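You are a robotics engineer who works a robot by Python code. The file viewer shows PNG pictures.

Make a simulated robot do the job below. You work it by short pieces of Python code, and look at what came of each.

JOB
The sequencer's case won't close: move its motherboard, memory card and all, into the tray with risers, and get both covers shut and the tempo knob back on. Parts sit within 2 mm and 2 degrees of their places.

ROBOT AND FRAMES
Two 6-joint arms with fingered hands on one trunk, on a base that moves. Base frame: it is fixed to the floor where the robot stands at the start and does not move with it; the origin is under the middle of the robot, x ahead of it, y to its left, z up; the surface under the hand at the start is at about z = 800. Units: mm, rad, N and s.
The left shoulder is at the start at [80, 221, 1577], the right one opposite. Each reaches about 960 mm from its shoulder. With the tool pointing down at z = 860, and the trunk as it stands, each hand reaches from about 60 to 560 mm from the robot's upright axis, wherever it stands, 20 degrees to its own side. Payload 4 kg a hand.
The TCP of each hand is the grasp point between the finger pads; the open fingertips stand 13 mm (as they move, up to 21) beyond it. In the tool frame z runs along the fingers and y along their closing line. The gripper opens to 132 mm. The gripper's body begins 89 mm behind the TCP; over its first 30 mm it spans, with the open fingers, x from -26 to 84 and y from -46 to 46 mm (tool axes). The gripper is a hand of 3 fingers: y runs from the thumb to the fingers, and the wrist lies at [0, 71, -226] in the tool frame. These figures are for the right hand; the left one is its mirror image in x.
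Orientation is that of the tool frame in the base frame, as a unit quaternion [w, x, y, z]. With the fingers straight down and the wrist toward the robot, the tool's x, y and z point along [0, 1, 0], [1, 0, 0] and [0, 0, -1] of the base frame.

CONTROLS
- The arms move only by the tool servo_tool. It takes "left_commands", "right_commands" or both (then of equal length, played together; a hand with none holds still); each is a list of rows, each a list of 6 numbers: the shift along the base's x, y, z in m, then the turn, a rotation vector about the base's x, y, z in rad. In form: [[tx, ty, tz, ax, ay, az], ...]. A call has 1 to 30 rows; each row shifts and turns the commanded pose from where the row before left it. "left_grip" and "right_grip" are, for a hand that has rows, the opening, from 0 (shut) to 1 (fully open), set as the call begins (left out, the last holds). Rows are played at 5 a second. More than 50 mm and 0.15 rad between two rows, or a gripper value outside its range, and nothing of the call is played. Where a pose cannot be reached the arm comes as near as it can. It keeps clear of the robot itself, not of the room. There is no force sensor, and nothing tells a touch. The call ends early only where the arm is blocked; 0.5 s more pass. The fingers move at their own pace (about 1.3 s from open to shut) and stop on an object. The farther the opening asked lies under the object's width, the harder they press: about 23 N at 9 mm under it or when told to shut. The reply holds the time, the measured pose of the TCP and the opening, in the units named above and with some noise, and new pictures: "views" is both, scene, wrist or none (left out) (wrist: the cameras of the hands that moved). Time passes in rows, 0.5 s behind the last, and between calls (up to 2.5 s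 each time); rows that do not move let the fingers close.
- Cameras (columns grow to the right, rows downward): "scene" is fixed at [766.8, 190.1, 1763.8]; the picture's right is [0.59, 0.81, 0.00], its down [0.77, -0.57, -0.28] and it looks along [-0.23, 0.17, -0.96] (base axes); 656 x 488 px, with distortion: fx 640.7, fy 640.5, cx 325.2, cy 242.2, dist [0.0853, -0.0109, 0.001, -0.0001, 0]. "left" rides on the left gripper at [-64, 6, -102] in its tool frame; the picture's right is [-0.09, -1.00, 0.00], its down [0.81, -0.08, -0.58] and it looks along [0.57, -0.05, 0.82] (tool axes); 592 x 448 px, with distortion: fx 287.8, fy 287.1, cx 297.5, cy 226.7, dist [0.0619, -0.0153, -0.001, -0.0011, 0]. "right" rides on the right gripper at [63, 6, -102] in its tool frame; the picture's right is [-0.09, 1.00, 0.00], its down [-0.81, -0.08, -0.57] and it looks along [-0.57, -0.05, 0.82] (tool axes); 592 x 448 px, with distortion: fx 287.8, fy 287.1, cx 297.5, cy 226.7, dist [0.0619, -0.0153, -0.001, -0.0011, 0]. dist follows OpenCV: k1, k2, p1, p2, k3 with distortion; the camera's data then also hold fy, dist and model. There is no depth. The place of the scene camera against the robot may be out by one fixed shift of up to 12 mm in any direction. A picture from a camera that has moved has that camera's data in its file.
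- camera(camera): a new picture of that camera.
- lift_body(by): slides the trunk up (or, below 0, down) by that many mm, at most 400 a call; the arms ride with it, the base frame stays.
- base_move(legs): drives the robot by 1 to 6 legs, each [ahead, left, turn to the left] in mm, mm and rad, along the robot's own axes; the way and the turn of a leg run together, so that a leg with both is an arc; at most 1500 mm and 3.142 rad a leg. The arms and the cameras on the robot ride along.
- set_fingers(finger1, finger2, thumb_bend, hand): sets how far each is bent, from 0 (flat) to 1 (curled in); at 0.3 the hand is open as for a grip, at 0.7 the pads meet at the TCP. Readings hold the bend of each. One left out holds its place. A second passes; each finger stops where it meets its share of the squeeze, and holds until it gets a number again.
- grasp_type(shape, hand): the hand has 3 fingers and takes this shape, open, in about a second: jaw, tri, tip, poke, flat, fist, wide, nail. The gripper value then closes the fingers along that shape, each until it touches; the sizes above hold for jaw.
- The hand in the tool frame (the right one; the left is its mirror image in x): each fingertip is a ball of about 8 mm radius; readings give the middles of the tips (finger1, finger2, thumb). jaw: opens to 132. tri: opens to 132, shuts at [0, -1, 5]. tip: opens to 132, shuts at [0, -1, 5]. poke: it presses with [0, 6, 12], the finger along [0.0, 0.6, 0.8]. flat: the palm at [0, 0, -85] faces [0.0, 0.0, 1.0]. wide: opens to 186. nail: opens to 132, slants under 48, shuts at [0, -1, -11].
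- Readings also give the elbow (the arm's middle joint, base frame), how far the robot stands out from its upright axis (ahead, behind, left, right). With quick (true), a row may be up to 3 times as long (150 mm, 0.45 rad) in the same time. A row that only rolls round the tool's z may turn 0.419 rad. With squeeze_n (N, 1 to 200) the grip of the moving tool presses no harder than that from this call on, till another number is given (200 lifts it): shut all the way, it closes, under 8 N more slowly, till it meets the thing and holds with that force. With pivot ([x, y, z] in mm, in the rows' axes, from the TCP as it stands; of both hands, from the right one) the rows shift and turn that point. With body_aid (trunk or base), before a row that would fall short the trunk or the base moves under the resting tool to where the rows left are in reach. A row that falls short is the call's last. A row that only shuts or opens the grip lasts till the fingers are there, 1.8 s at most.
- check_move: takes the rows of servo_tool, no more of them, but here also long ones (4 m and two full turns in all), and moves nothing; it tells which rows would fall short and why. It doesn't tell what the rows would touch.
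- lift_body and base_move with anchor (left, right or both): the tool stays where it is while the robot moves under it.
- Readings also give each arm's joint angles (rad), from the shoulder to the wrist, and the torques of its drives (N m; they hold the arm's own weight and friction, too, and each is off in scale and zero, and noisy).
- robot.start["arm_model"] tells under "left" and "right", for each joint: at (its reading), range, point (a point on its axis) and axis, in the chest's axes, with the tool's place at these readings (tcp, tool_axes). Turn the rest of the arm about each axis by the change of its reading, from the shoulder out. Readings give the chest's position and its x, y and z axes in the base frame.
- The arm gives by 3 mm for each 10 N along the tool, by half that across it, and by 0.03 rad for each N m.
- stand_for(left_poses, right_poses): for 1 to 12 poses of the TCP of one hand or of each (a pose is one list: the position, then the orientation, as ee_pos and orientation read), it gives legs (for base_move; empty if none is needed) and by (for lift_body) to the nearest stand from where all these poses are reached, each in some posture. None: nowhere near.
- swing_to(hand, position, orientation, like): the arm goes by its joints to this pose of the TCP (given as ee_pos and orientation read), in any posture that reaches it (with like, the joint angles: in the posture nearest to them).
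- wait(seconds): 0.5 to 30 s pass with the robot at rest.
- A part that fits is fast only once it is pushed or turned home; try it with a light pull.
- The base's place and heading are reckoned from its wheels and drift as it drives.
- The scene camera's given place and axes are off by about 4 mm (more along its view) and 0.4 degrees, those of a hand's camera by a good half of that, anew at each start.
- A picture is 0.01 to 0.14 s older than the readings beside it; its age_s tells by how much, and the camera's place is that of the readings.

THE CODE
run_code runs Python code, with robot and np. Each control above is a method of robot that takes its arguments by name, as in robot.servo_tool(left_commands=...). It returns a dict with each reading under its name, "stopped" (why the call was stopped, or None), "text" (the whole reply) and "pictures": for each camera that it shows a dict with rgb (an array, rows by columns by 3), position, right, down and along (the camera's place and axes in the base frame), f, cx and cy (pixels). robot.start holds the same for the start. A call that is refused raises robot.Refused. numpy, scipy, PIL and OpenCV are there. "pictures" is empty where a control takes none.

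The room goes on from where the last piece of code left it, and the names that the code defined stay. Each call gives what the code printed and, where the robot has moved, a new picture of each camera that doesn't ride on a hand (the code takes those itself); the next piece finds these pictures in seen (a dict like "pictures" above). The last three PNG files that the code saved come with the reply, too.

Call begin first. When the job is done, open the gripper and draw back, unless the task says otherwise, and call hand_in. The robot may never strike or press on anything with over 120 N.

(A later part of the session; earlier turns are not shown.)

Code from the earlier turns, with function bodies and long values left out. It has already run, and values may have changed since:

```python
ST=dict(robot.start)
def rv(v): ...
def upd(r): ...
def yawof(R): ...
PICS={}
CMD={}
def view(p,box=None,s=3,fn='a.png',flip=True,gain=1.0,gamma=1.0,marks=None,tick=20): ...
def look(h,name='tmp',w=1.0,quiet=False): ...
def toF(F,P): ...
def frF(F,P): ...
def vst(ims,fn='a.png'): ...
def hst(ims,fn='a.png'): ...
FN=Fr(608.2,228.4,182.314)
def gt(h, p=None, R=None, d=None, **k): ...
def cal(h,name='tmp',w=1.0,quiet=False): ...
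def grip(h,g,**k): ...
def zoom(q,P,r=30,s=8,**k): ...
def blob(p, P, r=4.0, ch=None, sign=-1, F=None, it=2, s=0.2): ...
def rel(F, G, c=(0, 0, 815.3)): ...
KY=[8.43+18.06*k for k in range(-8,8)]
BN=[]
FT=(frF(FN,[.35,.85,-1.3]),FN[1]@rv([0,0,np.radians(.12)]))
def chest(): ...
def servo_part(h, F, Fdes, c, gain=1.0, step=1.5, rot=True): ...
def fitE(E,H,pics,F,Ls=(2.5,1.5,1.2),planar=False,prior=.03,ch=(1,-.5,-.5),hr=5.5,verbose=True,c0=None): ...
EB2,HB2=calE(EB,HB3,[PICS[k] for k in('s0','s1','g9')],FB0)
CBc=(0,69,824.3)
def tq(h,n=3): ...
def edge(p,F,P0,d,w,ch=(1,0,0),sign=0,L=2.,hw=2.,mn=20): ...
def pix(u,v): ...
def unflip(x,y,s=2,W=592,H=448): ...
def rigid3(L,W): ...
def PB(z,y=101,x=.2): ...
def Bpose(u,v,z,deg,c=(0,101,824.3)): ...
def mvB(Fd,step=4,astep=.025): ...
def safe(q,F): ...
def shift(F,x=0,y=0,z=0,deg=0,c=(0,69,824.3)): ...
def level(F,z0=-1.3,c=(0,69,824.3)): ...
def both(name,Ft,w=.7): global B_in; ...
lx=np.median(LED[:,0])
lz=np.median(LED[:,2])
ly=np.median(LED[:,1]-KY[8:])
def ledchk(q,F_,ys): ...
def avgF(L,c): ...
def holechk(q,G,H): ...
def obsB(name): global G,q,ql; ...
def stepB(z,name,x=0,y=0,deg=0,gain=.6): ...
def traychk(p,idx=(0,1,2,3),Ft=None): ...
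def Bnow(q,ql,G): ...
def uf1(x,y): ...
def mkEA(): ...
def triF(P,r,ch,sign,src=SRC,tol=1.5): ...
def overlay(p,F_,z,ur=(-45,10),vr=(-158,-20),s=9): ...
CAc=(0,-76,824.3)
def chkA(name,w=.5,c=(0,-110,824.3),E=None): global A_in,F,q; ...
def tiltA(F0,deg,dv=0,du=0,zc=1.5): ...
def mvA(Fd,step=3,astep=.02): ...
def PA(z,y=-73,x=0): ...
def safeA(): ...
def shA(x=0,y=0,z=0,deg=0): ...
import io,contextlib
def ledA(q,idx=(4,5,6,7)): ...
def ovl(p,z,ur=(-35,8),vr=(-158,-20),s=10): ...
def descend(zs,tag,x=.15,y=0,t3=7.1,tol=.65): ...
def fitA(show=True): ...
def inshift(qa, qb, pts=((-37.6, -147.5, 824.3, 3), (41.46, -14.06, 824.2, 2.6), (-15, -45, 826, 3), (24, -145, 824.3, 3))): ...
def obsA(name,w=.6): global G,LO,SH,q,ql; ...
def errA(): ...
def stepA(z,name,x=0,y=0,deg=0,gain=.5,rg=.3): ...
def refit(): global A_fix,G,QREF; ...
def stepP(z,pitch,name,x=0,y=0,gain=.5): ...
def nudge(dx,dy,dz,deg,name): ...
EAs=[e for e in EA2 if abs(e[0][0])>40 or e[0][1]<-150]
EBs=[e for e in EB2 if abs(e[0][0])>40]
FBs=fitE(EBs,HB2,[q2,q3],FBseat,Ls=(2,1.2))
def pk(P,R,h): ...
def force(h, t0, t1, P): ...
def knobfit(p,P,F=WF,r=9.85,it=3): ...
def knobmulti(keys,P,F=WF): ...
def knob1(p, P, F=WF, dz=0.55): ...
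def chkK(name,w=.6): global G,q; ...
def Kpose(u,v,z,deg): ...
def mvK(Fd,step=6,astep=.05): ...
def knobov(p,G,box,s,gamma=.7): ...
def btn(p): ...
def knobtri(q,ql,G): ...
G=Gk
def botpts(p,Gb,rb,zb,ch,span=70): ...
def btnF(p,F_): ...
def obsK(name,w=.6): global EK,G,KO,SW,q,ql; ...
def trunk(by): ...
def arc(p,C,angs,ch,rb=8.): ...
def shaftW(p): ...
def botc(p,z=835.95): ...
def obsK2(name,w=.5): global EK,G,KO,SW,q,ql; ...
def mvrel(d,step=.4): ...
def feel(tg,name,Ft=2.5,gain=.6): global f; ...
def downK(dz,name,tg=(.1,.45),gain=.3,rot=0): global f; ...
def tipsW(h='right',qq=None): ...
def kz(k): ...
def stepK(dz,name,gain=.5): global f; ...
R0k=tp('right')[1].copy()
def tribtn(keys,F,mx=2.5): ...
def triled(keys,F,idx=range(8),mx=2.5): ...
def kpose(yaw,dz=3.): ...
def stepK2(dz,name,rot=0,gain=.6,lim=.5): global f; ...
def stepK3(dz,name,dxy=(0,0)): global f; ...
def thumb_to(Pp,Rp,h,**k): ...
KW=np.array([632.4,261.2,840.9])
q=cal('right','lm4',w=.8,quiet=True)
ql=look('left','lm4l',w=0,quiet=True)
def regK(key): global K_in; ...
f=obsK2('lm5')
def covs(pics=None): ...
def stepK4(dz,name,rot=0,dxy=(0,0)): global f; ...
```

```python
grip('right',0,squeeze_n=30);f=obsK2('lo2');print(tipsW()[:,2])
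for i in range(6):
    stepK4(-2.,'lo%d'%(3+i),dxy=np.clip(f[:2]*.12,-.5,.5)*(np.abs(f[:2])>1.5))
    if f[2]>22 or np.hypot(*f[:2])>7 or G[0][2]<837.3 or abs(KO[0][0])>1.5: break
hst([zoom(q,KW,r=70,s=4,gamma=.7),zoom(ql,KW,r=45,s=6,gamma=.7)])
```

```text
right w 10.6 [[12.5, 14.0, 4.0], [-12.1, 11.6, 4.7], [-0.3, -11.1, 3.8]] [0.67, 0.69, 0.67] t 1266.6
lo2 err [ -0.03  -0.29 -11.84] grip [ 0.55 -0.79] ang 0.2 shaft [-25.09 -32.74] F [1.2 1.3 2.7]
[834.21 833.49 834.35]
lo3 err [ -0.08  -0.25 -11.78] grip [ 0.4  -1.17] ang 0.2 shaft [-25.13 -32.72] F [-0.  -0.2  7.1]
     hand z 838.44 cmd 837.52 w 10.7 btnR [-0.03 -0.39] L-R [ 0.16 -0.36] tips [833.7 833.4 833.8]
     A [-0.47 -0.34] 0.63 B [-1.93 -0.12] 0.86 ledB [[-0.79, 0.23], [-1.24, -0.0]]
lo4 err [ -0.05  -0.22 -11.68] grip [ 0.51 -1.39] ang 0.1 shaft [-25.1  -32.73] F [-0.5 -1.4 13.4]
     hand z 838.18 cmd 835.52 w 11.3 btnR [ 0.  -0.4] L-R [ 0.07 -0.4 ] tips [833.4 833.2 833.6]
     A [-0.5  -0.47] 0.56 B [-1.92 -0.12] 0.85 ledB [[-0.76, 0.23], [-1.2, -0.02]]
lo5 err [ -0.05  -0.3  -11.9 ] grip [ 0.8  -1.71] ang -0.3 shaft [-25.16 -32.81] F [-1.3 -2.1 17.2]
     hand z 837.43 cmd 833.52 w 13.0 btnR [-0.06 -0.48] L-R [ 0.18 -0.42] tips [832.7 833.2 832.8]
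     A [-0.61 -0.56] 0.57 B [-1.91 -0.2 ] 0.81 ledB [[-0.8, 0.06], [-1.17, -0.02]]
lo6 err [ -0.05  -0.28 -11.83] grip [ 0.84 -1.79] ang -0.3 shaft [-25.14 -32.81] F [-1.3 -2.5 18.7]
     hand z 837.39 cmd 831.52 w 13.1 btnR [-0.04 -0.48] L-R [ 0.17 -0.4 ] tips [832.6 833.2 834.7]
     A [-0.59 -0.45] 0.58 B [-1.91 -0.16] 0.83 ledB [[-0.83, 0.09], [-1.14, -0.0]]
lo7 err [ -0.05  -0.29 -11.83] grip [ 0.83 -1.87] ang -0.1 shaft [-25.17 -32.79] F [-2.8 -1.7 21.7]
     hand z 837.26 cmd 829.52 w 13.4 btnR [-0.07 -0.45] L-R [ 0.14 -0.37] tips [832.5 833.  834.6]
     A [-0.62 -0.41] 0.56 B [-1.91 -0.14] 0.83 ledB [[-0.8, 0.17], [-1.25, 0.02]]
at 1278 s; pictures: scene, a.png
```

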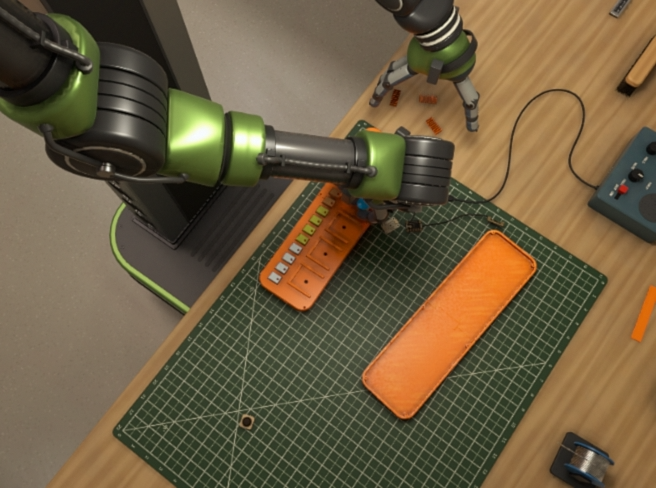

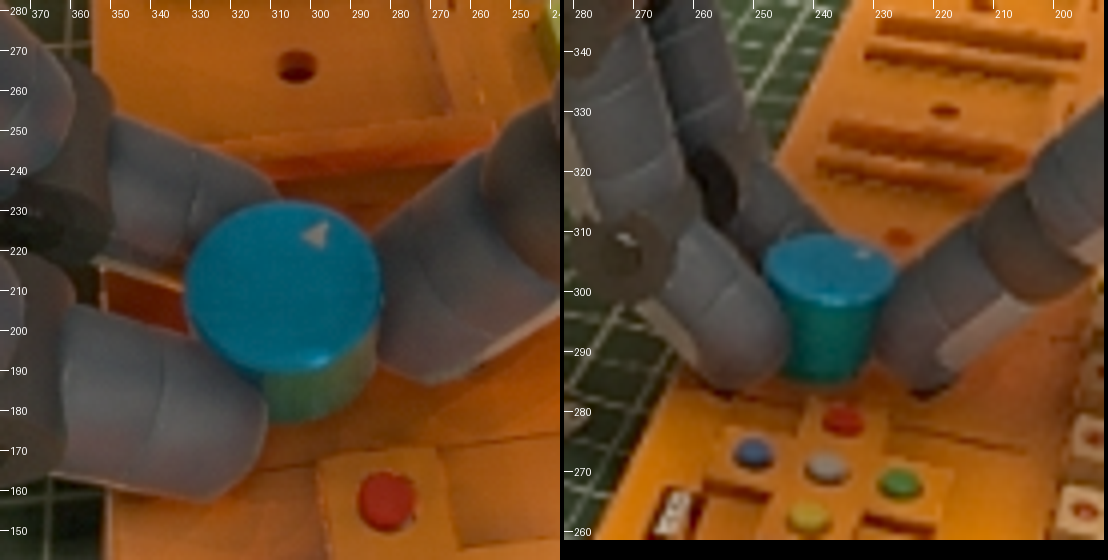

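```python
stepK4(+5,'lp0')
stepK4(+3,'lp1')
grip('right',0,squeeze_n=12);f=obsK2('lp2');print(kz('lp2'))
stepK4(+1.5,'lp3')
grip('right',0,squeeze_n=4);f=obsK2('lp4');print(kz('lp4'))
```

```text
lp0 err [ -0.04  -0.31 -11.87] grip [ 0.85 -1.83] ang -0.3 shaft [-25.13 -32.81] F [-0.7 -1.6 13.5]
     hand z 837.28 cmd 834.52 w 13.5 btnR [-0.03 -0.48] L-R [ 0.15 -0.41] tips [832.5 833.1 834.6]
     A [-0.59 -0.38] 0.56 B [-1.92 -0.15] 0.84 ledB [[-0.82, 0.12], [-1.13, 0.0]]
lp1 err [ -0.08  -0.42 -12.05] grip [ 0.86 -1.52] ang -0.2 shaft [-25.11 -32.77] F [0.2 0.  4.9]
     hand z 837.60 cmd 837.52 w 13.4 btnR [-0.01 -0.44] L-R [ 0.11 -0.36] tips [832.8 833.4 834.9]
     A [-0.59 -0.29] 0.59 B [-1.87  0.11] 0.83 ledB [[-0.82, 0.12], [-1.18, 0.01]]
right w 12.9 [[12.5, 14.0, 4.0], [-11.7, 10.8, 4.0], [-0.4, -11.8, 3.2]] [0.67, 0.69, 0.67] t 1284.8
lp2 err [ -0.05  -0.4  -12.04] grip [ 0.76 -1.27] ang -0.3 shaft [-25.1  -32.77] F [ 0.1 -0.1  6.8]
[631.72 261.51 840.41]
lp3 err [ -0.04  -0.54 -12.19] grip [ 0.71 -0.97] ang -0.3 shaft [-25.13 -32.56] F [-0.7  1.6  4.4]
     hand z 838.35 cmd 839.02 w 12.1 btnR [-0.04 -0.23] L-R [ 0.12 -0.43] tips [832.6 832.9 834.3]
     A [-0.58 -0.3 ] 0.59 B [-1.9  -0.07] 0.88 ledB [[-0.83, 0.49], [-1.22, 0.26]]
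right w 12.0 [[11.8, 13.9, 5.0], [-12.5, 10.7, 4.6], [0.3, -13.5, 3.0]] [0.66, 0.68, 0.67] t 1288.4
lp4 err [ -0.07  -0.58 -12.28] grip [ 0.65 -0.7 ] ang -0.2 shaft [-25.15 -32.52] F [-0.8  1.2  5.3]
[631.72 261.43 840.75]
at 1289 s; pictures: scene
```

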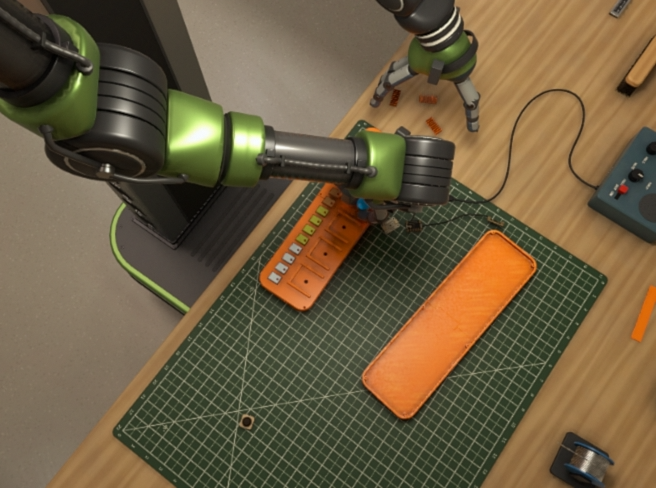

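```python
stepK4(+1.8,'lp5');print(kz('lp5'))
stepK4(+1.0,'lp6');print(kz('lp6'))
```

```text
lp5 err [ -0.06  -0.49 -12.09] grip [ 0.78 -0.41] ang -0.6 shaft [-25.12 -32.32] F [-0.9 -0.3  0.2]
     hand z 839.34 cmd 840.82 w 11.6 btnR [-0.02  0.01] L-R [ 0.09 -0.39] tips [833.9 834.3 834.4]
     A [-0.54 -0.27] 0.56 B [-1.96 -0.09] 0.71 ledB [[-0.74, 0.7], [-1.07, 0.57]]
[631.62 261.   840.49]
lp6 err [ -0.06  -0.41 -11.88] grip [ 0.99 -0.23] ang -0.6 shaft [-24.66 -32.27] F [ 0.9  0.2 -1. ]
     hand z 839.84 cmd 841.82 w 11.3 btnR [0.44 0.06] L-R [ 0.02 -0.06] tips [834.5 834.8 834.9]
     A [-0.19  0.07] 0.53 B [-1.66  0.52] 0.76 ledB [[-0.47, 0.76], [-0.88, 0.66]]
[631.23 261.25 841.04]
at 1293 s; pictures: scene
```

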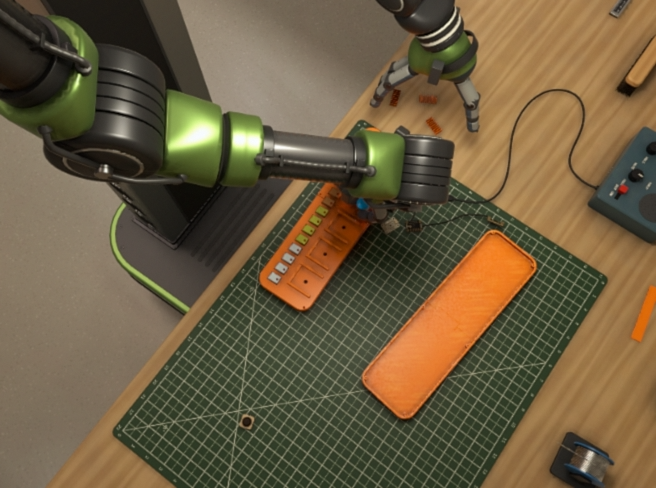

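```python
stepK4(-1.5,'lp7');print(kz('lp7'))
if f[2]<1: stepK4(-.8,'lp8')
grip('right',0,squeeze_n=2)
grip('right',.3,squeeze_n=2)
q=cal('right','lq0',w=.5,quiet=True);ql=look('left','lq0l',w=0,quiet=True);print(knob1(q,(631.5,261,840.9)),toF(FT,shaftW(q))[:2],kz('lq0'));covs()
mvrel([0,0,6],step=2);mvrel([0,0,22],step=6)
q=cal('right','lq1',w=.5,quiet=True);ql=look('left','lq1l',w=0,quiet=True);print(knob1(q,(631.5,261,840.9)),toF(FT,shaftW(q))[:2],kz('lq1'));covs()
print(EAs[:3],len(EAs),CAc,CBc,BN)
```

```text
lp7 err [  0.04  -0.48 -12.19] grip [ 0.72 -0.72] ang -0.7 shaft [-24.71 -32.26] F [-0.9 -0.9  4.6]
     hand z 838.75 cmd 840.32 w 11.5 btnR [0.39 0.07] L-R [ 0.08 -0.33] tips [831.9 833.7 833.8]
     A [-0.15  0.08] 0.55 B [-1.57  0.73] 0.94 ledB [[-0.57, 0.81], [-1.13, 0.64]]
[631.35 261.06 840.56]
right w 11.1 [[11.7, 16.0, 6.1], [-12.4, 12.4, 4.2], [0.4, -12.7, 4.1]] [0.65, 0.68, 0.67] t 1295.7
right w 44.7 [[12.4, 27.8, 5.4], [-11.7, 27.9, 5.7], [-0.5, -32.1, 2.9]] [0.58, 0.58, 0.55] t 1297.3
(array([631.31, 261.06]), -126.6, 6.26, 10.01) [-24.54 -32.35] [631.12 260.97 840.32]
     A [ 0.13 -0.  ] 0.42 B [-1.74  0.67] 0.74 ledB [[-0.58, 0.83], [-1.25, 0.59]]
(array([631.29, 261.04]), -126.4, 6.26, 9.98) [-24.54 -32.29] [631.22 261.01 840.34]
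     A [0.08 0.09] 0.41 B [-1.66  0.51] 0.91 ledB [[-0.57, 0.7], [-1.26, 0.54]]
[(array([  44.99, -136.05,  824.3 ]), array([1., 0., 0.]), array([0., 1., 0.]), -1), (array([ -45.02, -136.05,  824.3 ]), array([1., 0., 0.]), array([0., 1., 0.]), 1), (array([  45.05, -117.99,  824.3 ]), array([1., 0., 0.]), array([0., 1., 0.]), -1)] 18 (0, -76, 824.3) (0, 69, 824.3) [array([-42.3 , -12.65, 816.2 ]), array([ 41.46, -13.21, 816.2 ]), array([ -37.57, -146.89,  816.2 ]), array([  37.49, -147.21,  816.2 ]), array([-37.63, 147.66, 816.2 ]), array([ 38.21, 147.03, 816.2 ])]
at 1301 s; pictures: scene
```

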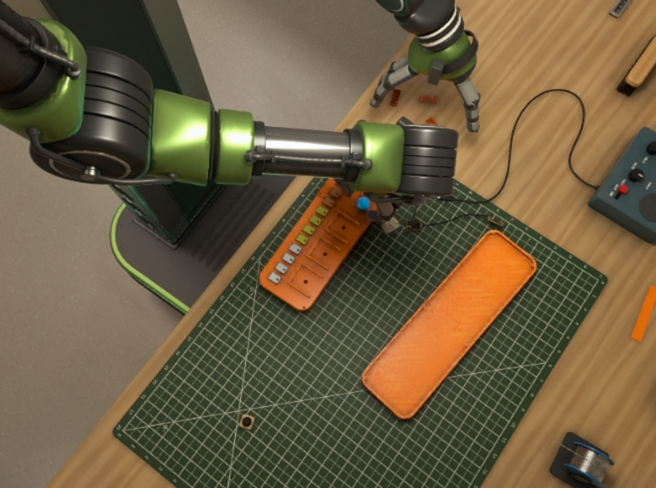

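```python
print(lx,ly,lz,KY)
grip('right',1.,squeeze_n=200)
R0=kpose(-3)[1]
def ledsFT(p,F=None):
    F=FT if F is None else F
    o=[]
    for y in KY:
        P=np.array((lx,y+ly,lz));b=blob(p,P,r=3.2,F=F,ch=(0,1,0),it=4)
        if b is not None and np.linalg.norm(b-P)<3.5: o.append((round(y),*np.round((b-P)[:2],2).tolist()))
    return o
print(ledsFT(q))
gt('right',(625,170,862),R0,quiet=True);q=cal('right','lr0',w=.7,quiet=True);print(q['n'],ST['right_joint angles'],ledsFT(q));covs([q])
view(q,s=2,gamma=.7,fn='a.png')
gt('right',(625,100,855),R0,quiet=True);q=cal('right','lr1',w=.7,quiet=True);print(q['n'],ST['right_joint angles'],ledsFT(q))
print('B',rel(fitE(EBs,HB2,[q,PICS['lr0']],FBs,Ls=(2.5,1.5,1.2),planar=True),FT,CBc))
view(q,s=2,gamma=.7,fn='b.png')
```

```text
18.59247149650502 -0.31690112414714733 829.7496284500714 [-136.04999999999998, -117.98999999999998, -99.92999999999998, -81.87, -63.809999999999995, -45.74999999999999, -27.689999999999998, -9.629999999999999, 8.43, 26.49, 44.55, 62.60999999999999, 80.66999999999999, 98.72999999999999, 116.78999999999999, 134.85]
right w 130.7 [[12.1, 73.2, 4.9], [-12.9, 74.1, 5.9], [0.8, -74.8, 4.1]] [0.3, 0.3, 0.31] t 1301.9
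[(-82, -2.8, 0.96), (-64, -0.09, 1.17), (-46, -0.33, 1.17), (-28, -0.83, 0.87), (8, -1.08, 1.02), (26, -1.33, 0.94), (45, -1.54, 0.97), (63, -1.85, 0.85), (81, -2.06, 0.75), (99, -2.33, 0.83), (117, -2.57, 0.81), (135, -2.85, 0.8)]
right pos [626.23 168.07 859.9 ] yaw -3.2 z [ 0. -0. -1.] w 131.5 q [-0.447, -0.002, 0.0, 1.349, 0.358, -1.946, 0.562]
  err [ 4.6  -1.24 -4.24]
112 [-0.449, -0.002, 0.0, 1.347, 0.356, -1.946, 0.565] [(-10, -1.0, 1.1), (8, -1.23, 1.07), (26, -1.48, 1.01), (45, -1.71, 0.95), (63, -1.93, 0.92), (81, -2.16, 0.92), (99, -2.46, 0.81), (117, -2.68, 0.83), (135, -2.86, 0.69)]
     A [-0.12  0.69] 0.12 B [-1.78  0.37] 0.68 ledB [[-0.73, 0.73], [-1.39, 0.52]]
right pos [624.79  99.33 857.2 ] yaw -3.0 z [-0.  0. -1.] w 131.5 q [-0.257, -0.07, 0.0, 1.41, 0.243, -1.998, 0.365]
  err [ 3.3   0.59 -2.39]
162 [-0.258, -0.07, 0.0, 1.41, 0.241, -1.997, 0.367] [(63, -1.82, 0.97), (81, -2.05, 0.95), (99, -2.38, 0.95), (117, -2.57, 0.89), (135, -2.84, 0.9)]
fit edges 25 holes 4 inl 22 med 0.38
B (array([-1.75,  0.31, -0.14]), array([-0.19, -0.43,  0.7 ]))
at 1306 s; pictures: scene, a.png, b.png
```

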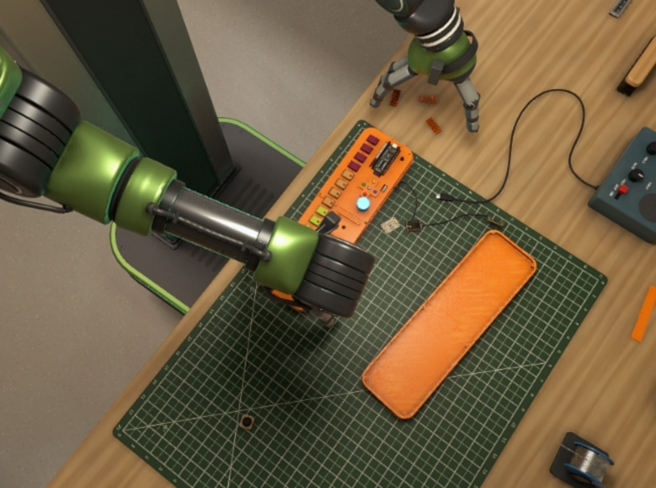

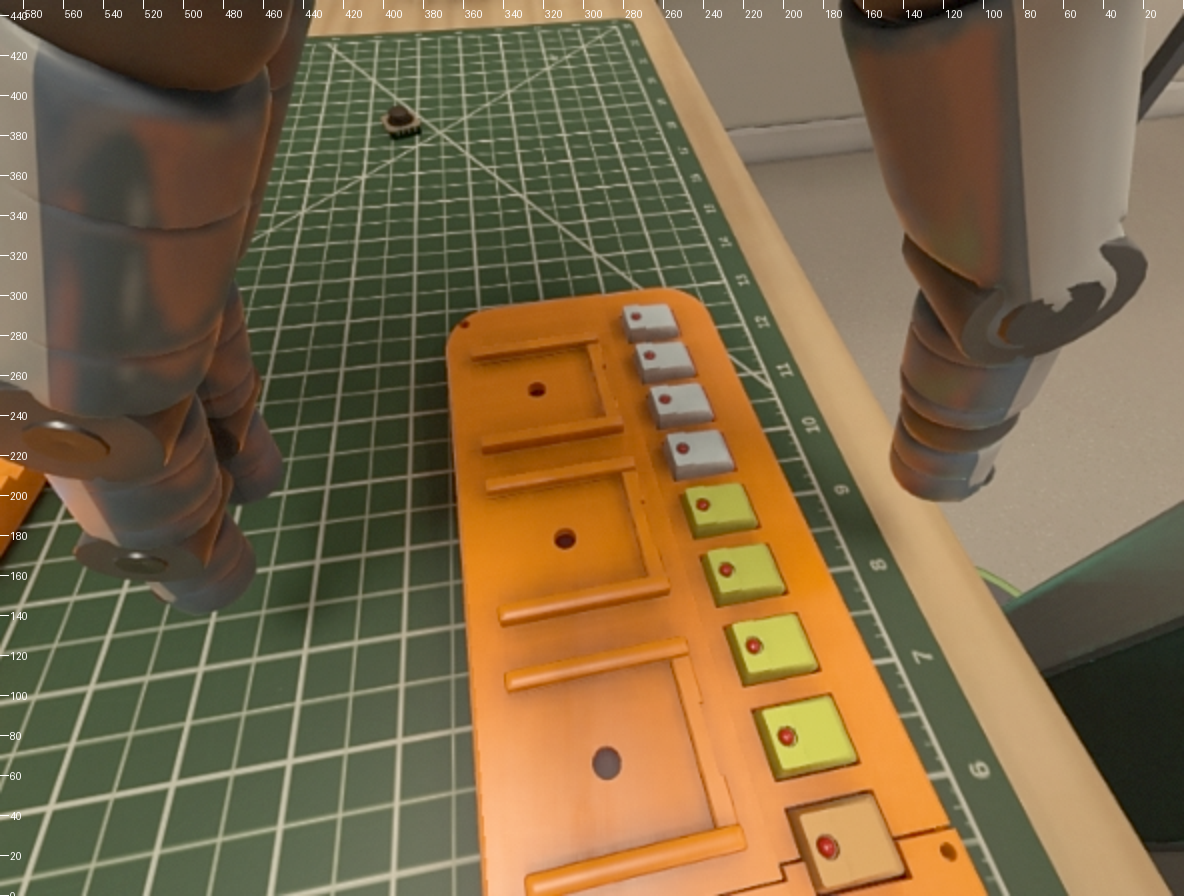

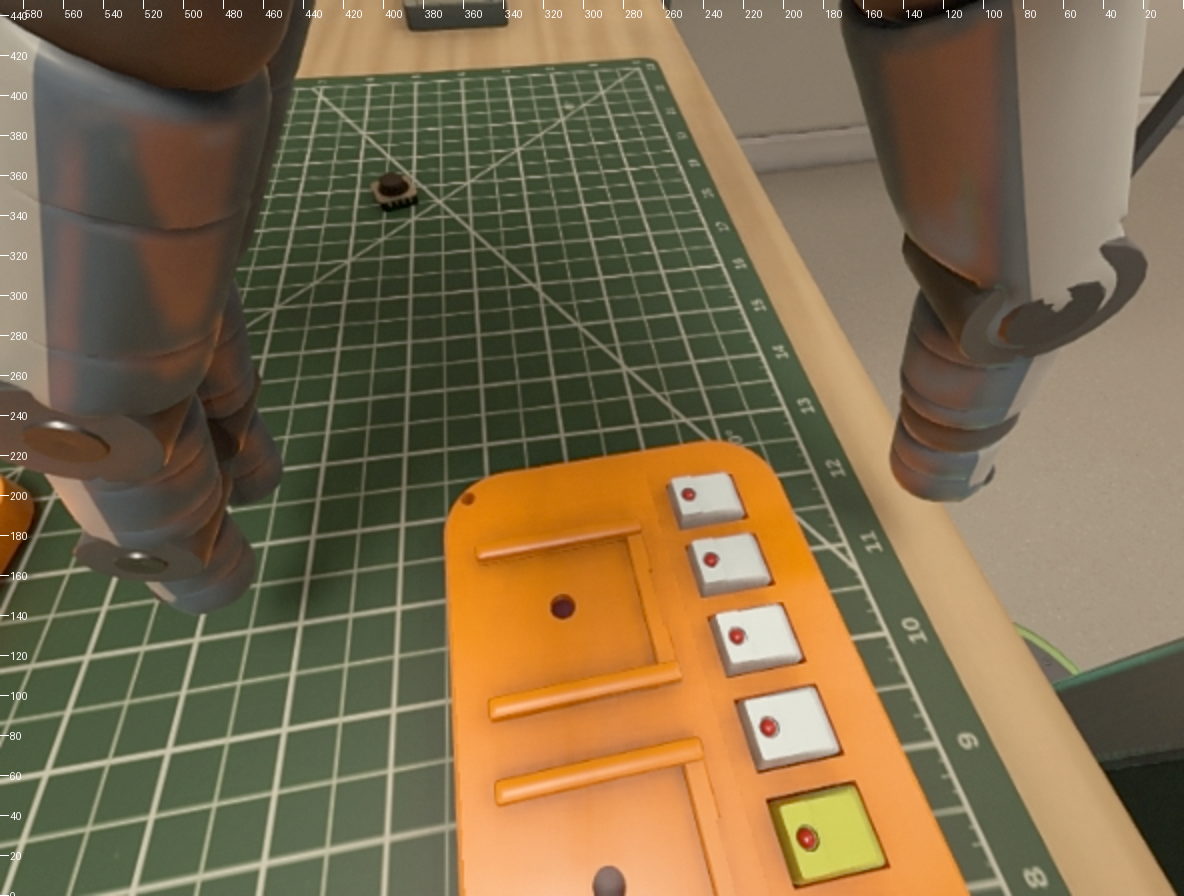

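```python
def Ry(yaw):
    R=rv([0,0,np.radians(yaw-yawof(R0k))])@R0k
    return rv(np.cross(R[:,2],[0,0,-1.]))@R
print(FN,yawof(Ry(2.3)))
Pc=frF(FT,(0,112,0));Pc[2]=817.2+4.7
gt('right',Pc+[0,0,22],Ry(-3),quiet=True);q=cal('right','ls0',w=.5,quiet=True);print(ST['right_joint angles'])
gt('right',Pc+[0,0,8],Ry(2.3),quiet=True,step=4);q=cal('right','ls1',w=.5,quiet=True);print(q['n'],q['tcpv']-Pc,yawof(q['Rv']),ST['right_joint angles'])
for i in range(6):
    e=Pc-q['tcpv']
    if np.abs(e*[1,.3,1]).max()<.5: break
    mvrel(e*(.8 if i<1 else .55),step=1.5);q=cal('right','ls2',w=.5,quiet=True);print(q['n'],q['tcpv']-Pc,yawof(q['Rv']))
print(toF(FT,tipsW())-[0,0,1.3])
view(q,s=2,gamma=.7,fn='a.png')
```

```text
(array([608.2, 228.4,   0. ]), array([[-1.  ,  0.04,  0.  ],
       [-0.04, -1.  ,  0.  ],
       [ 0.  ,  0.  ,  1.  ]])) 2.2992798471641542
right pos [612.57 113.96 842.9 ] yaw -3.0 z [-0.  0. -1.] w 131.5 q [-0.312, -0.073, 0.0, 1.372, 0.272, -1.943, 0.41]
  err [ 3.83 -0.24 -4.16]
[-0.314, -0.073, 0.0, 1.372, 0.272, -1.943, 0.41]
right pos [612.17 115.34 831.1 ] yaw 2.0 z [-0.  0. -1.] w 131.5 q [-0.333, -0.054, 0.0, 1.312, 0.227, -1.925, 0.333]
  err [ 4.04  1.07 -3.12]
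101 [-0.51  0.81  9.16] 2.1108151598064535 [-0.333, -0.052, 0.0, 1.312, 0.227, -1.923, 0.335]
97 [ 1.52 -0.44  1.77] 2.0875597315660546
94 [0.32 0.22 0.99] 2.0869208436727713
96 [0.42 0.28 1.05] 2.0872430990896595
94 [-0.35  0.65  0.64] 2.101172257486414
94 [-0.45  0.22  0.22] 2.1043915037796364
[[-72.81 100.07 817.08]
 [-73.57 125.08 816.01]
 [ 75.25 110.52 818.21]]
at 1315 s; pictures: scene, a.png
```

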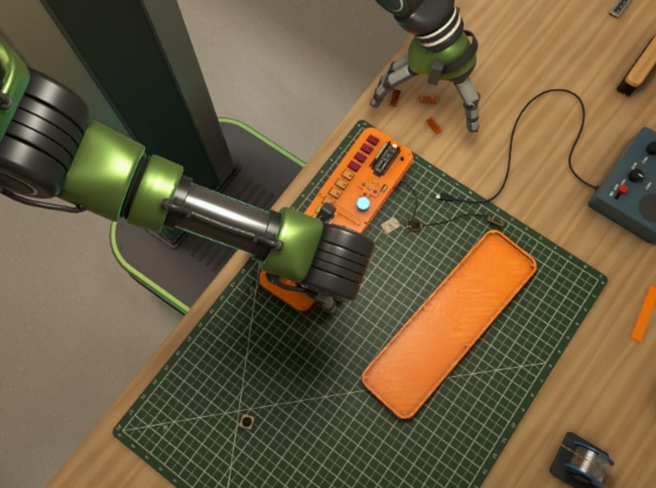

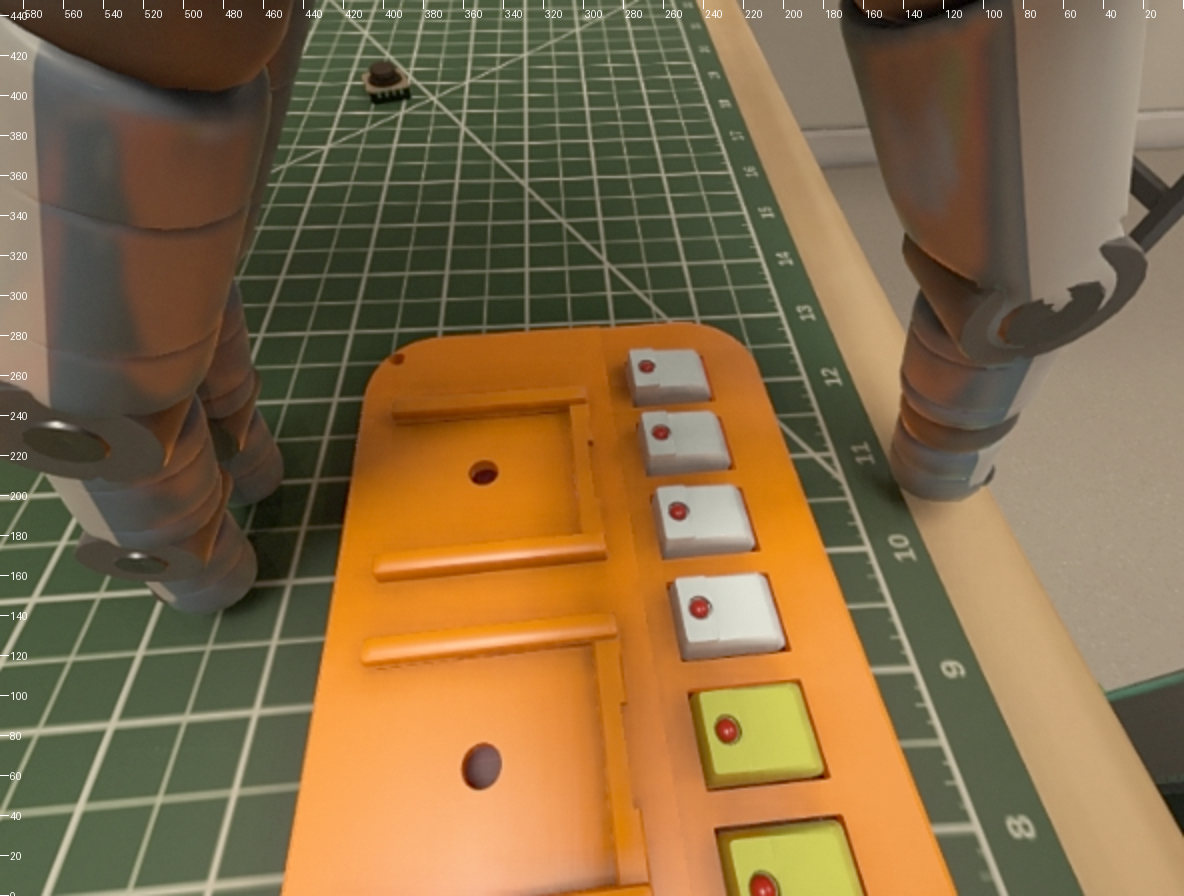

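```python
t0=tq('right',2)
grip('right',.77,squeeze_n=6)
grip('right',.55,squeeze_n=6);upd(robot.wait(seconds=1.))
q=cal('right','ls3',w=.5,quiet=True);print(ST['right_grip_width'],toF(FT,tipsW())-[0,0,1.3],force('right',t0,tq('right',2),Pc))
def mB(pics):
    Fb=fitE(EBs,HB2,pics,FBs,Ls=(2.5,1.5,1.2),planar=True,verbose=False);b=rel(Fb,FT,CBc);print('B',np.round(b[0][:2],2),round(b[1][2],2),'at y=120: %.2f'%toF(FT,frF(Fb,(0,120,824)))[0]);return Fb
mB([PICS['ls2']]);print(ledsFT(PICS['ls2']));mB([q]);print(ledsFT(q))
view(q,s=2,gamma=.7,fn='a.png')
```

```text
right w 102.7 [[12.0, 59.2, 4.9], [-11.6, 59.0, 6.3], [-0.1, -57.8, 3.7]] [0.39, 0.39, 0.39] t 1317.6
right w 86.4 [[11.9, 51.8, 4.7], [-12.1, 52.3, 4.8], [0.6, -51.8, 3.7]] [0.44, 0.43, 0.44] t 1318.8
86.0 [[-51.67 100.14 817.11]
 [-52.02 124.14 816.94]
 [ 51.99 110.83 818.4 ]] [ 0.5  -0.1  -0.27]
B [-1.44  0.32] 0.81 at y=120: -2.16
[(63, -1.62, 1.11), (81, -1.94, 1.1), (99, -2.17, 1.09), (117, -2.44, 1.01), (135, -2.7, 0.95)]
B [0.05 0.41] 0.24 at y=120: -0.15
[(63, -0.4, 0.94), (81, -0.43, 0.91), (99, -0.49, 0.93), (117, -0.51, 0.83), (135, -0.52, 0.79)]
at 1321 s; pictures: scene, a.png
```

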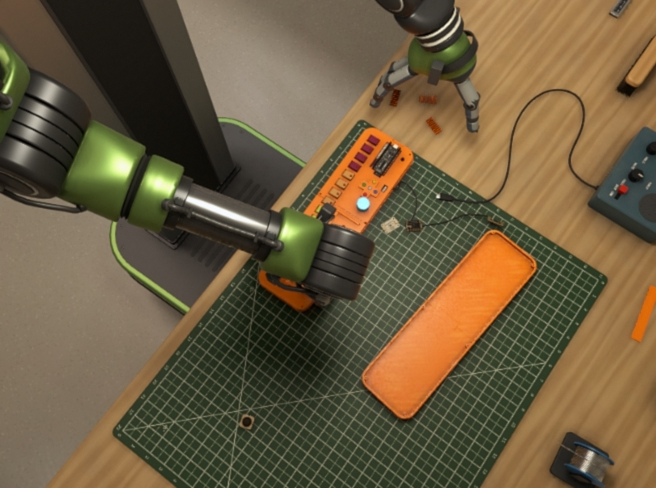

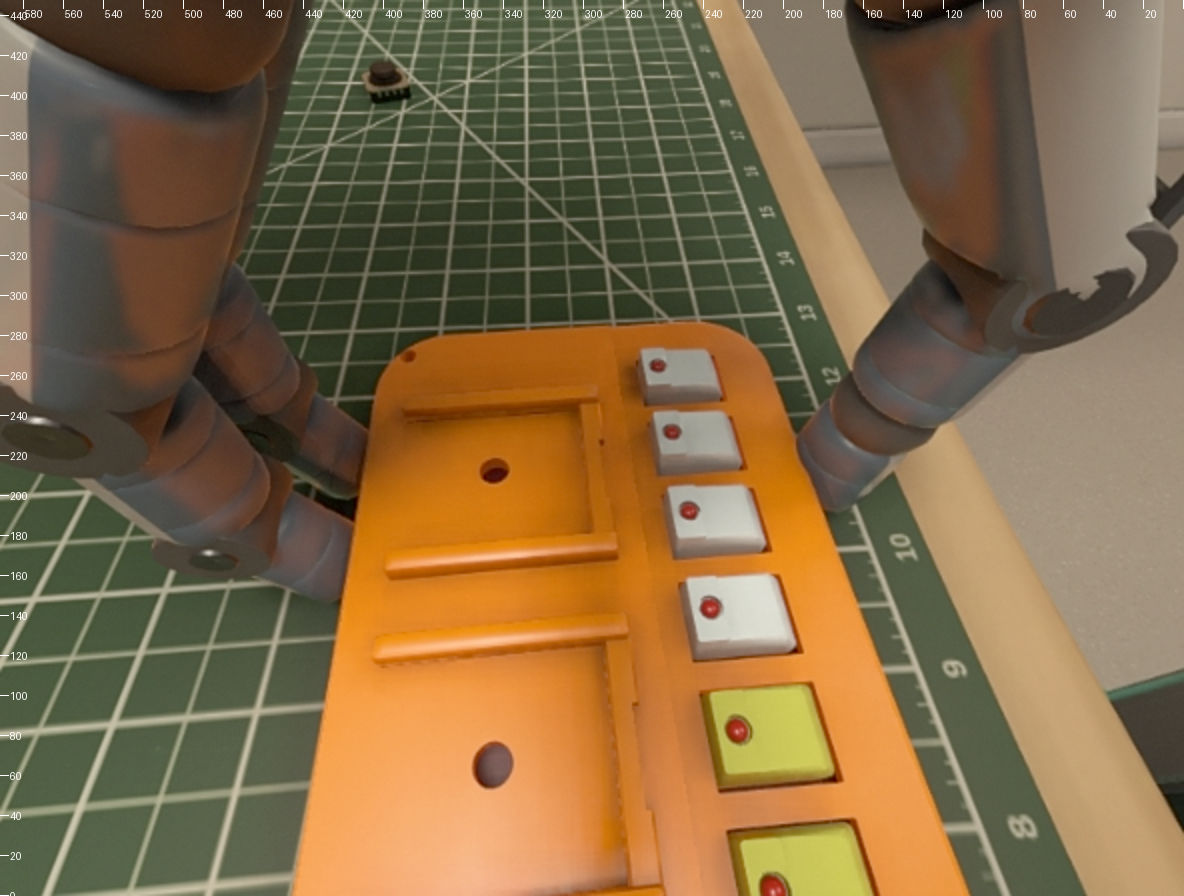

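```python
grip('right',.8,squeeze_n=6);grip('right',1.)
q=cal('right','lt0',w=.3,quiet=True);mB([q]);print(ledsFT(q))
gt('right',Pc+[0,0,12],Ry(2.3),quiet=True,step=5)
gt('right',Pc+[5,15,32],Ry(-5),quiet=True,step=8)
gt('right',(625,190,862),Ry(-5),quiet=True);q=cal('right','lt1',w=.6,quiet=True);FBn=mB([q,PICS['lt0']]);print(ledsFT(q))
gt('right',(628,262,868),Ry(-5),quiet=True);q=cal('right','lt2',w=.6,quiet=True);ql=look('left','lt2l',w=0,quiet=True);print(knob1(q,(631.2,261,840.9)),ledsFT(q));covs()
gt('right',(622,315,868),Ry(-5),quiet=True);q=cal('right','lt3',w=.6,quiet=True);print(q['n'],knob1(q,(631.2,261,840.9)),ledsFT(q));covs([q])
view(q,s=2,gamma=.7,fn='a.png');view(PICS['lt2l'],s=2,gamma=.7,fn='b.png')
```

```text
right w 104.8 [[12.7, 61.3, 5.2], [-11.8, 59.7, 4.8], [0.2, -61.9, 3.7]] [0.38, 0.38, 0.38] t 1322.5
right w 131.9 [[12.1, 73.6, 5.8], [-11.6, 73.6, 5.2], [0.0, -74.8, 3.7]] [0.3, 0.3, 0.27] t 1323.3
Traceback (most recent call last):
  File "code255", line 2, in <module>
    q=cal('right','lt0',w=.3,quiet=True);mB([q]);print(ledsFT(q))
  File "code27", line 8, in cal
    q=look(h,name,w,quiet)
  File "code22", line 28, in look
    if w: upd(robot.wait(seconds=w))
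              ~~~~~~~~~~^^^^^^^^^^^
Refused: 0.3 is not a number from 0.5 to 30
at 1323 s; pictures: scene
```

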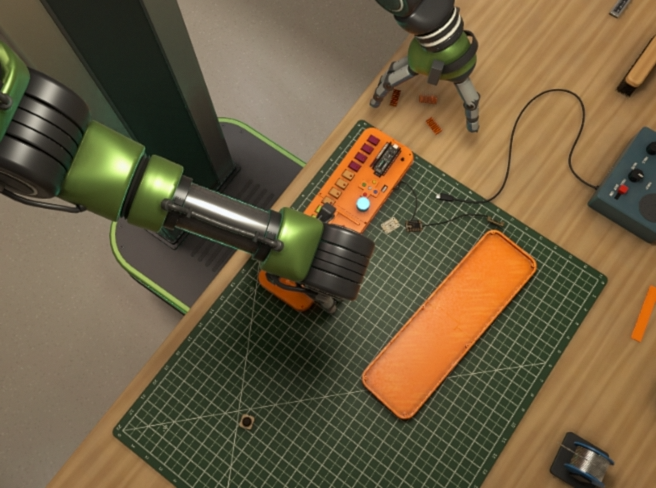

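```python
q=cal('right','lt0',w=.5,quiet=True);mB([q]);print(ledsFT(q))
gt('right',Pc+[0,0,12],Ry(2.3),quiet=True,step=5)
gt('right',Pc+[5,15,32],Ry(-5),quiet=True,step=8)
gt('right',(625,190,862),Ry(-5),quiet=True);q=cal('right','lt1',w=.6,quiet=True);FBn=mB([q,PICS['lt0']]);print(ledsFT(q))
gt('right',(628,262,868),Ry(-5),quiet=True);q=cal('right','lt2',w=.6,quiet=True);ql=look('left','lt2l',w=0,quiet=True);print(knob1(q,(631.2,261,840.9)),ledsFT(q));covs()
print(ql['position'],q['position'])
view(q,s=2,gamma=.7,fn='a.png');view(ql,s=2,gamma=.7,fn='b.png')
```

```text
B [0.12 0.11] 0.2 at y=120: -0.05
[(63, -0.39, 0.91), (81, -0.42, 0.9), (99, -0.45, 0.89), (117, -0.46, 0.84), (135, -0.46, 0.78)]
right pos [613.1  113.99 833.3 ] yaw 2.6 z [ 0. -0. -1.] w 131.9 q [-0.337, -0.058, 0.0, 1.326, 0.216, -1.932, 0.333]
  err [ 5.22  1.01 -2.89]
right pos [618.56 128.73 854.1 ] yaw -4.5 z [ 0. -0. -1.] w 131.9 q [-0.351, -0.061, 0.0, 1.396, 0.309, -1.96, 0.489]
  err [ 5.68  0.75 -2.09]
right pos [624.69 188.83 862.3 ] yaw -4.5 z [ 0.   -0.01 -1.  ] w 131.9 q [-0.496, 0.019, 0.0, 1.333, 0.396, -1.929, 0.639]
  err [ 4.44  1.48 -1.99]
B [-0.24  0.05] -0.14 at y=120: -0.11
[(-28, -0.85, 0.96), (-10, -0.78, 0.91), (8, -0.78, 0.83), (26, -0.7, 0.77), (45, -0.75, 0.77), (63, -0.7, 0.66), (81, -0.71, 0.62), (99, -0.67, 0.69), (117, -0.65, 0.63), (135, -0.66, 0.42)]
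right pos [629.33 262.63 868.7 ] yaw -5.0 z [ 0.  0. -1.] w 131.9 q [-0.635, 0.14, 0.0, 1.21, 0.476, -1.862, 0.77]
  err [ 5.36  3.75 -1.27]
(array([631.45, 260.61]), -127.0, 6.25, 10.0) [(-100, -1.38, 0.93), (-82, -2.51, 1.02), (-64, -0.6, 1.01), (-46, -0.67, 1.07), (-28, -0.67, 1.03), (-10, -0.59, 0.91), (8, -0.62, 0.85), (26, -0.53, 0.89), (45, -0.78, 0.74), (63, -0.58, 0.8), (81, -0.56, 0.9), (99, -0.51, 0.86), (117, -0.58, 0.84), (135, -0.49, 0.82)]
     A [-0.4  -0.15] 0.05 B [-0.31  0.38] -0.01 ledB [[0.22, 0.64], [0.56, 0.57]]
[596.33 499.95 973.6 ] [640.26 323.67 970.83]
at 1329 s; pictures: scene, a.png, b.png
```

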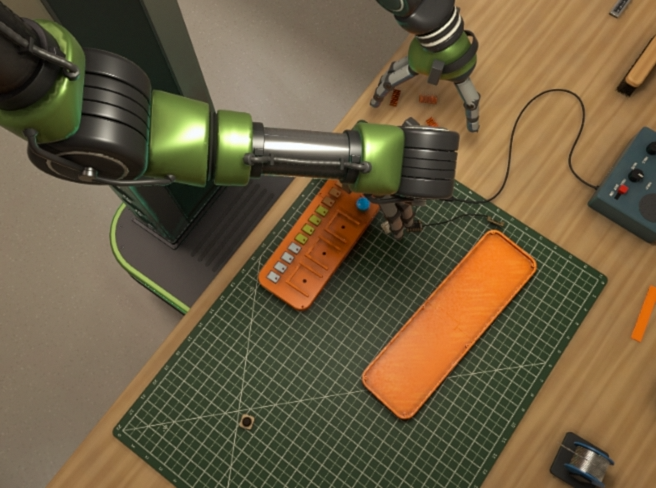

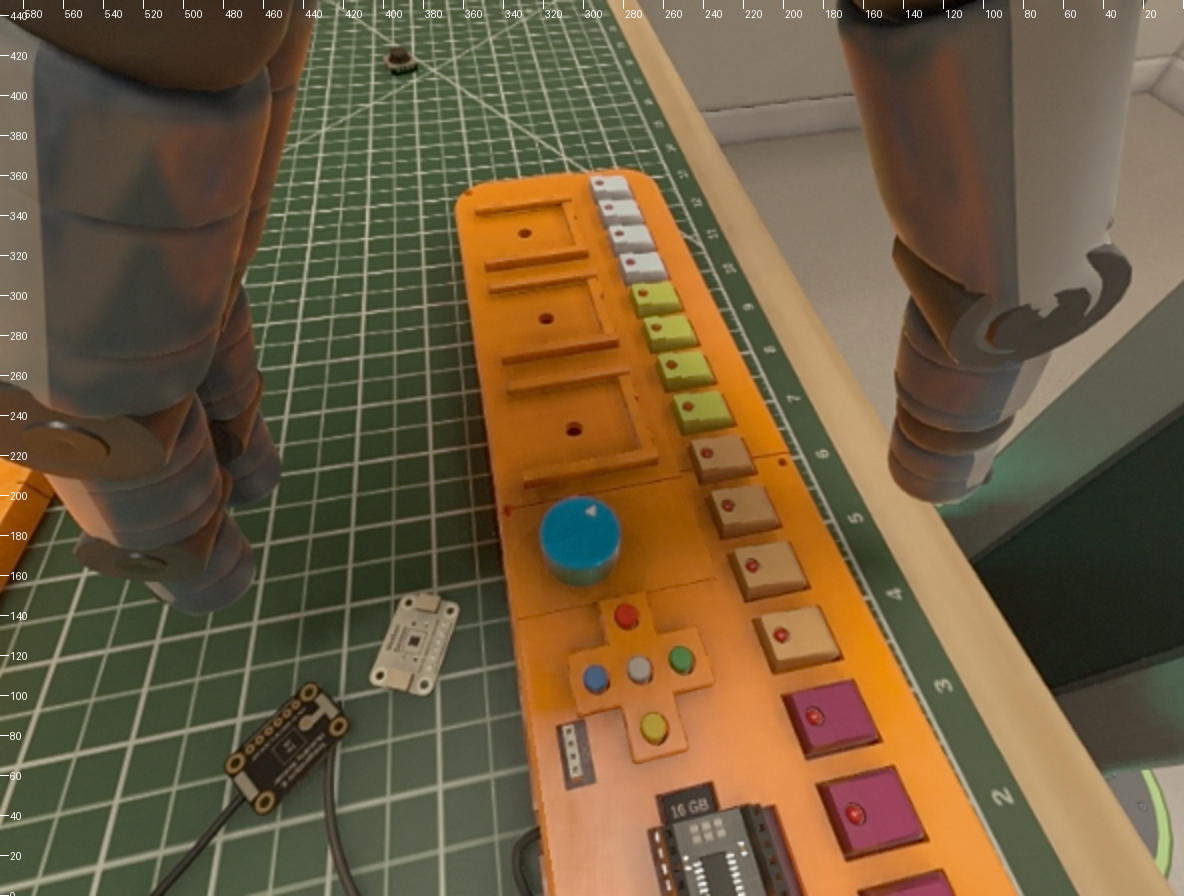

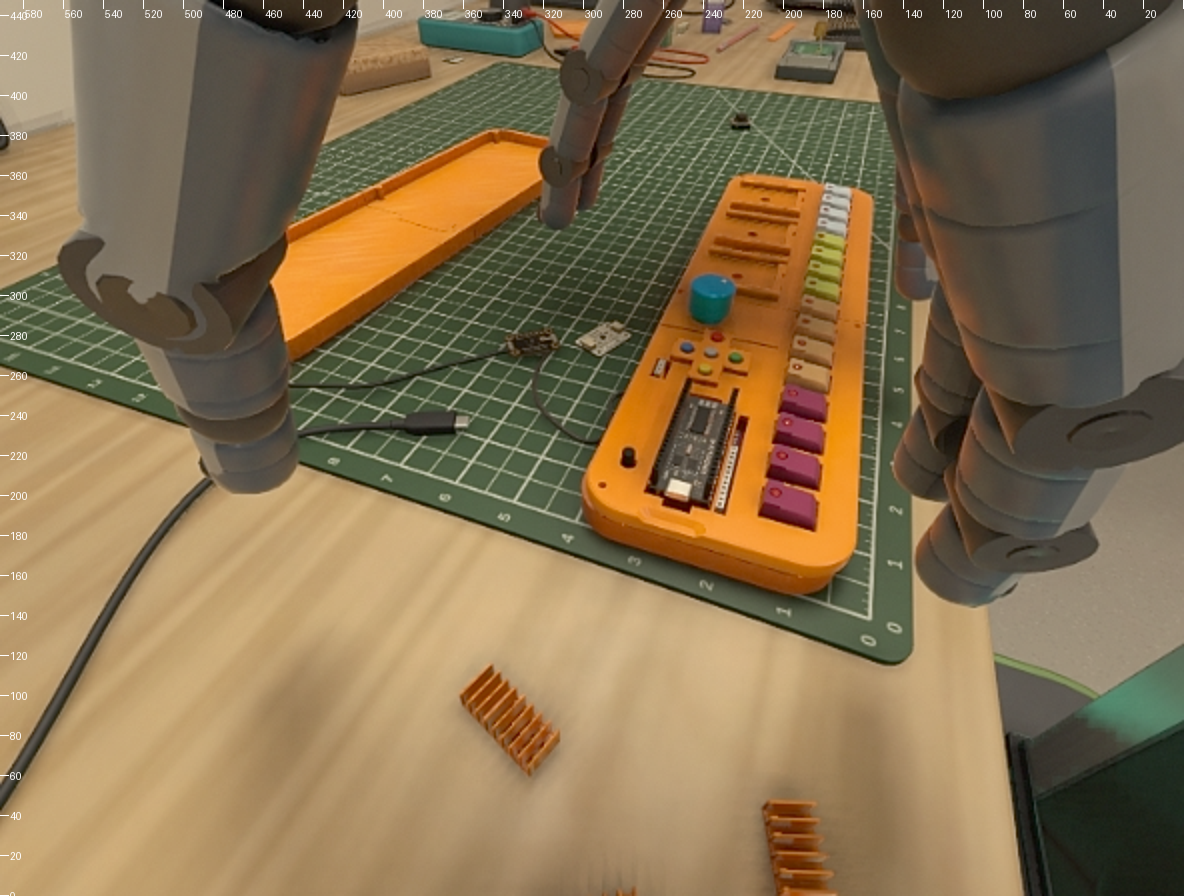

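```python
print(PICS['pb7l']['position'],PICS['la2l']['position'],ql['position'])
box=(160,140,310,215)
a=view(PICS['la2l'],box,s=7,fn=None,gamma=.8);b=view(ql,box,s=7,fn=None,gamma=.8)
vst([a,b])
# tray lower edge positions
def trayedges(p):
    o=[]
    for x in(-20,-10,0,10,20):
        o.append(edge(p,FN,(x,-153.,804.),np.array([0,1.,0]),np.array([1.,0,0]),ch=(1,-.5,-.5),sign=1,L=4,mn=15))
    return np.round([np.nan if e is None else e for e in o],2)
for k in['pb7l','la2l','lb7l','ll0l','lq1l','lt2l']: print(k,trayedges(PICS[k]))
```

```text
[595.92 499.95 973.86] [596.61 500.5  973.92] [596.33 499.95 973.6 ]
pb7l [-1.42 -1.42 -1.45 -1.41 -1.44]
la2l [-1.39 -1.42 -1.44 -1.41 -1.44]
lb7l [-1.42 -1.41 -1.44 -1.37 -1.42]
ll0l [-1.39 -1.44 -1.46 -1.49 -1.52]
lq1l [-1.33 -1.45 -1.46 -1.49 -1.55]
lt2l [-1.33 -1.39 -1.46 -1.53 -1.61]
at 1329 s; pictures: a.png
```

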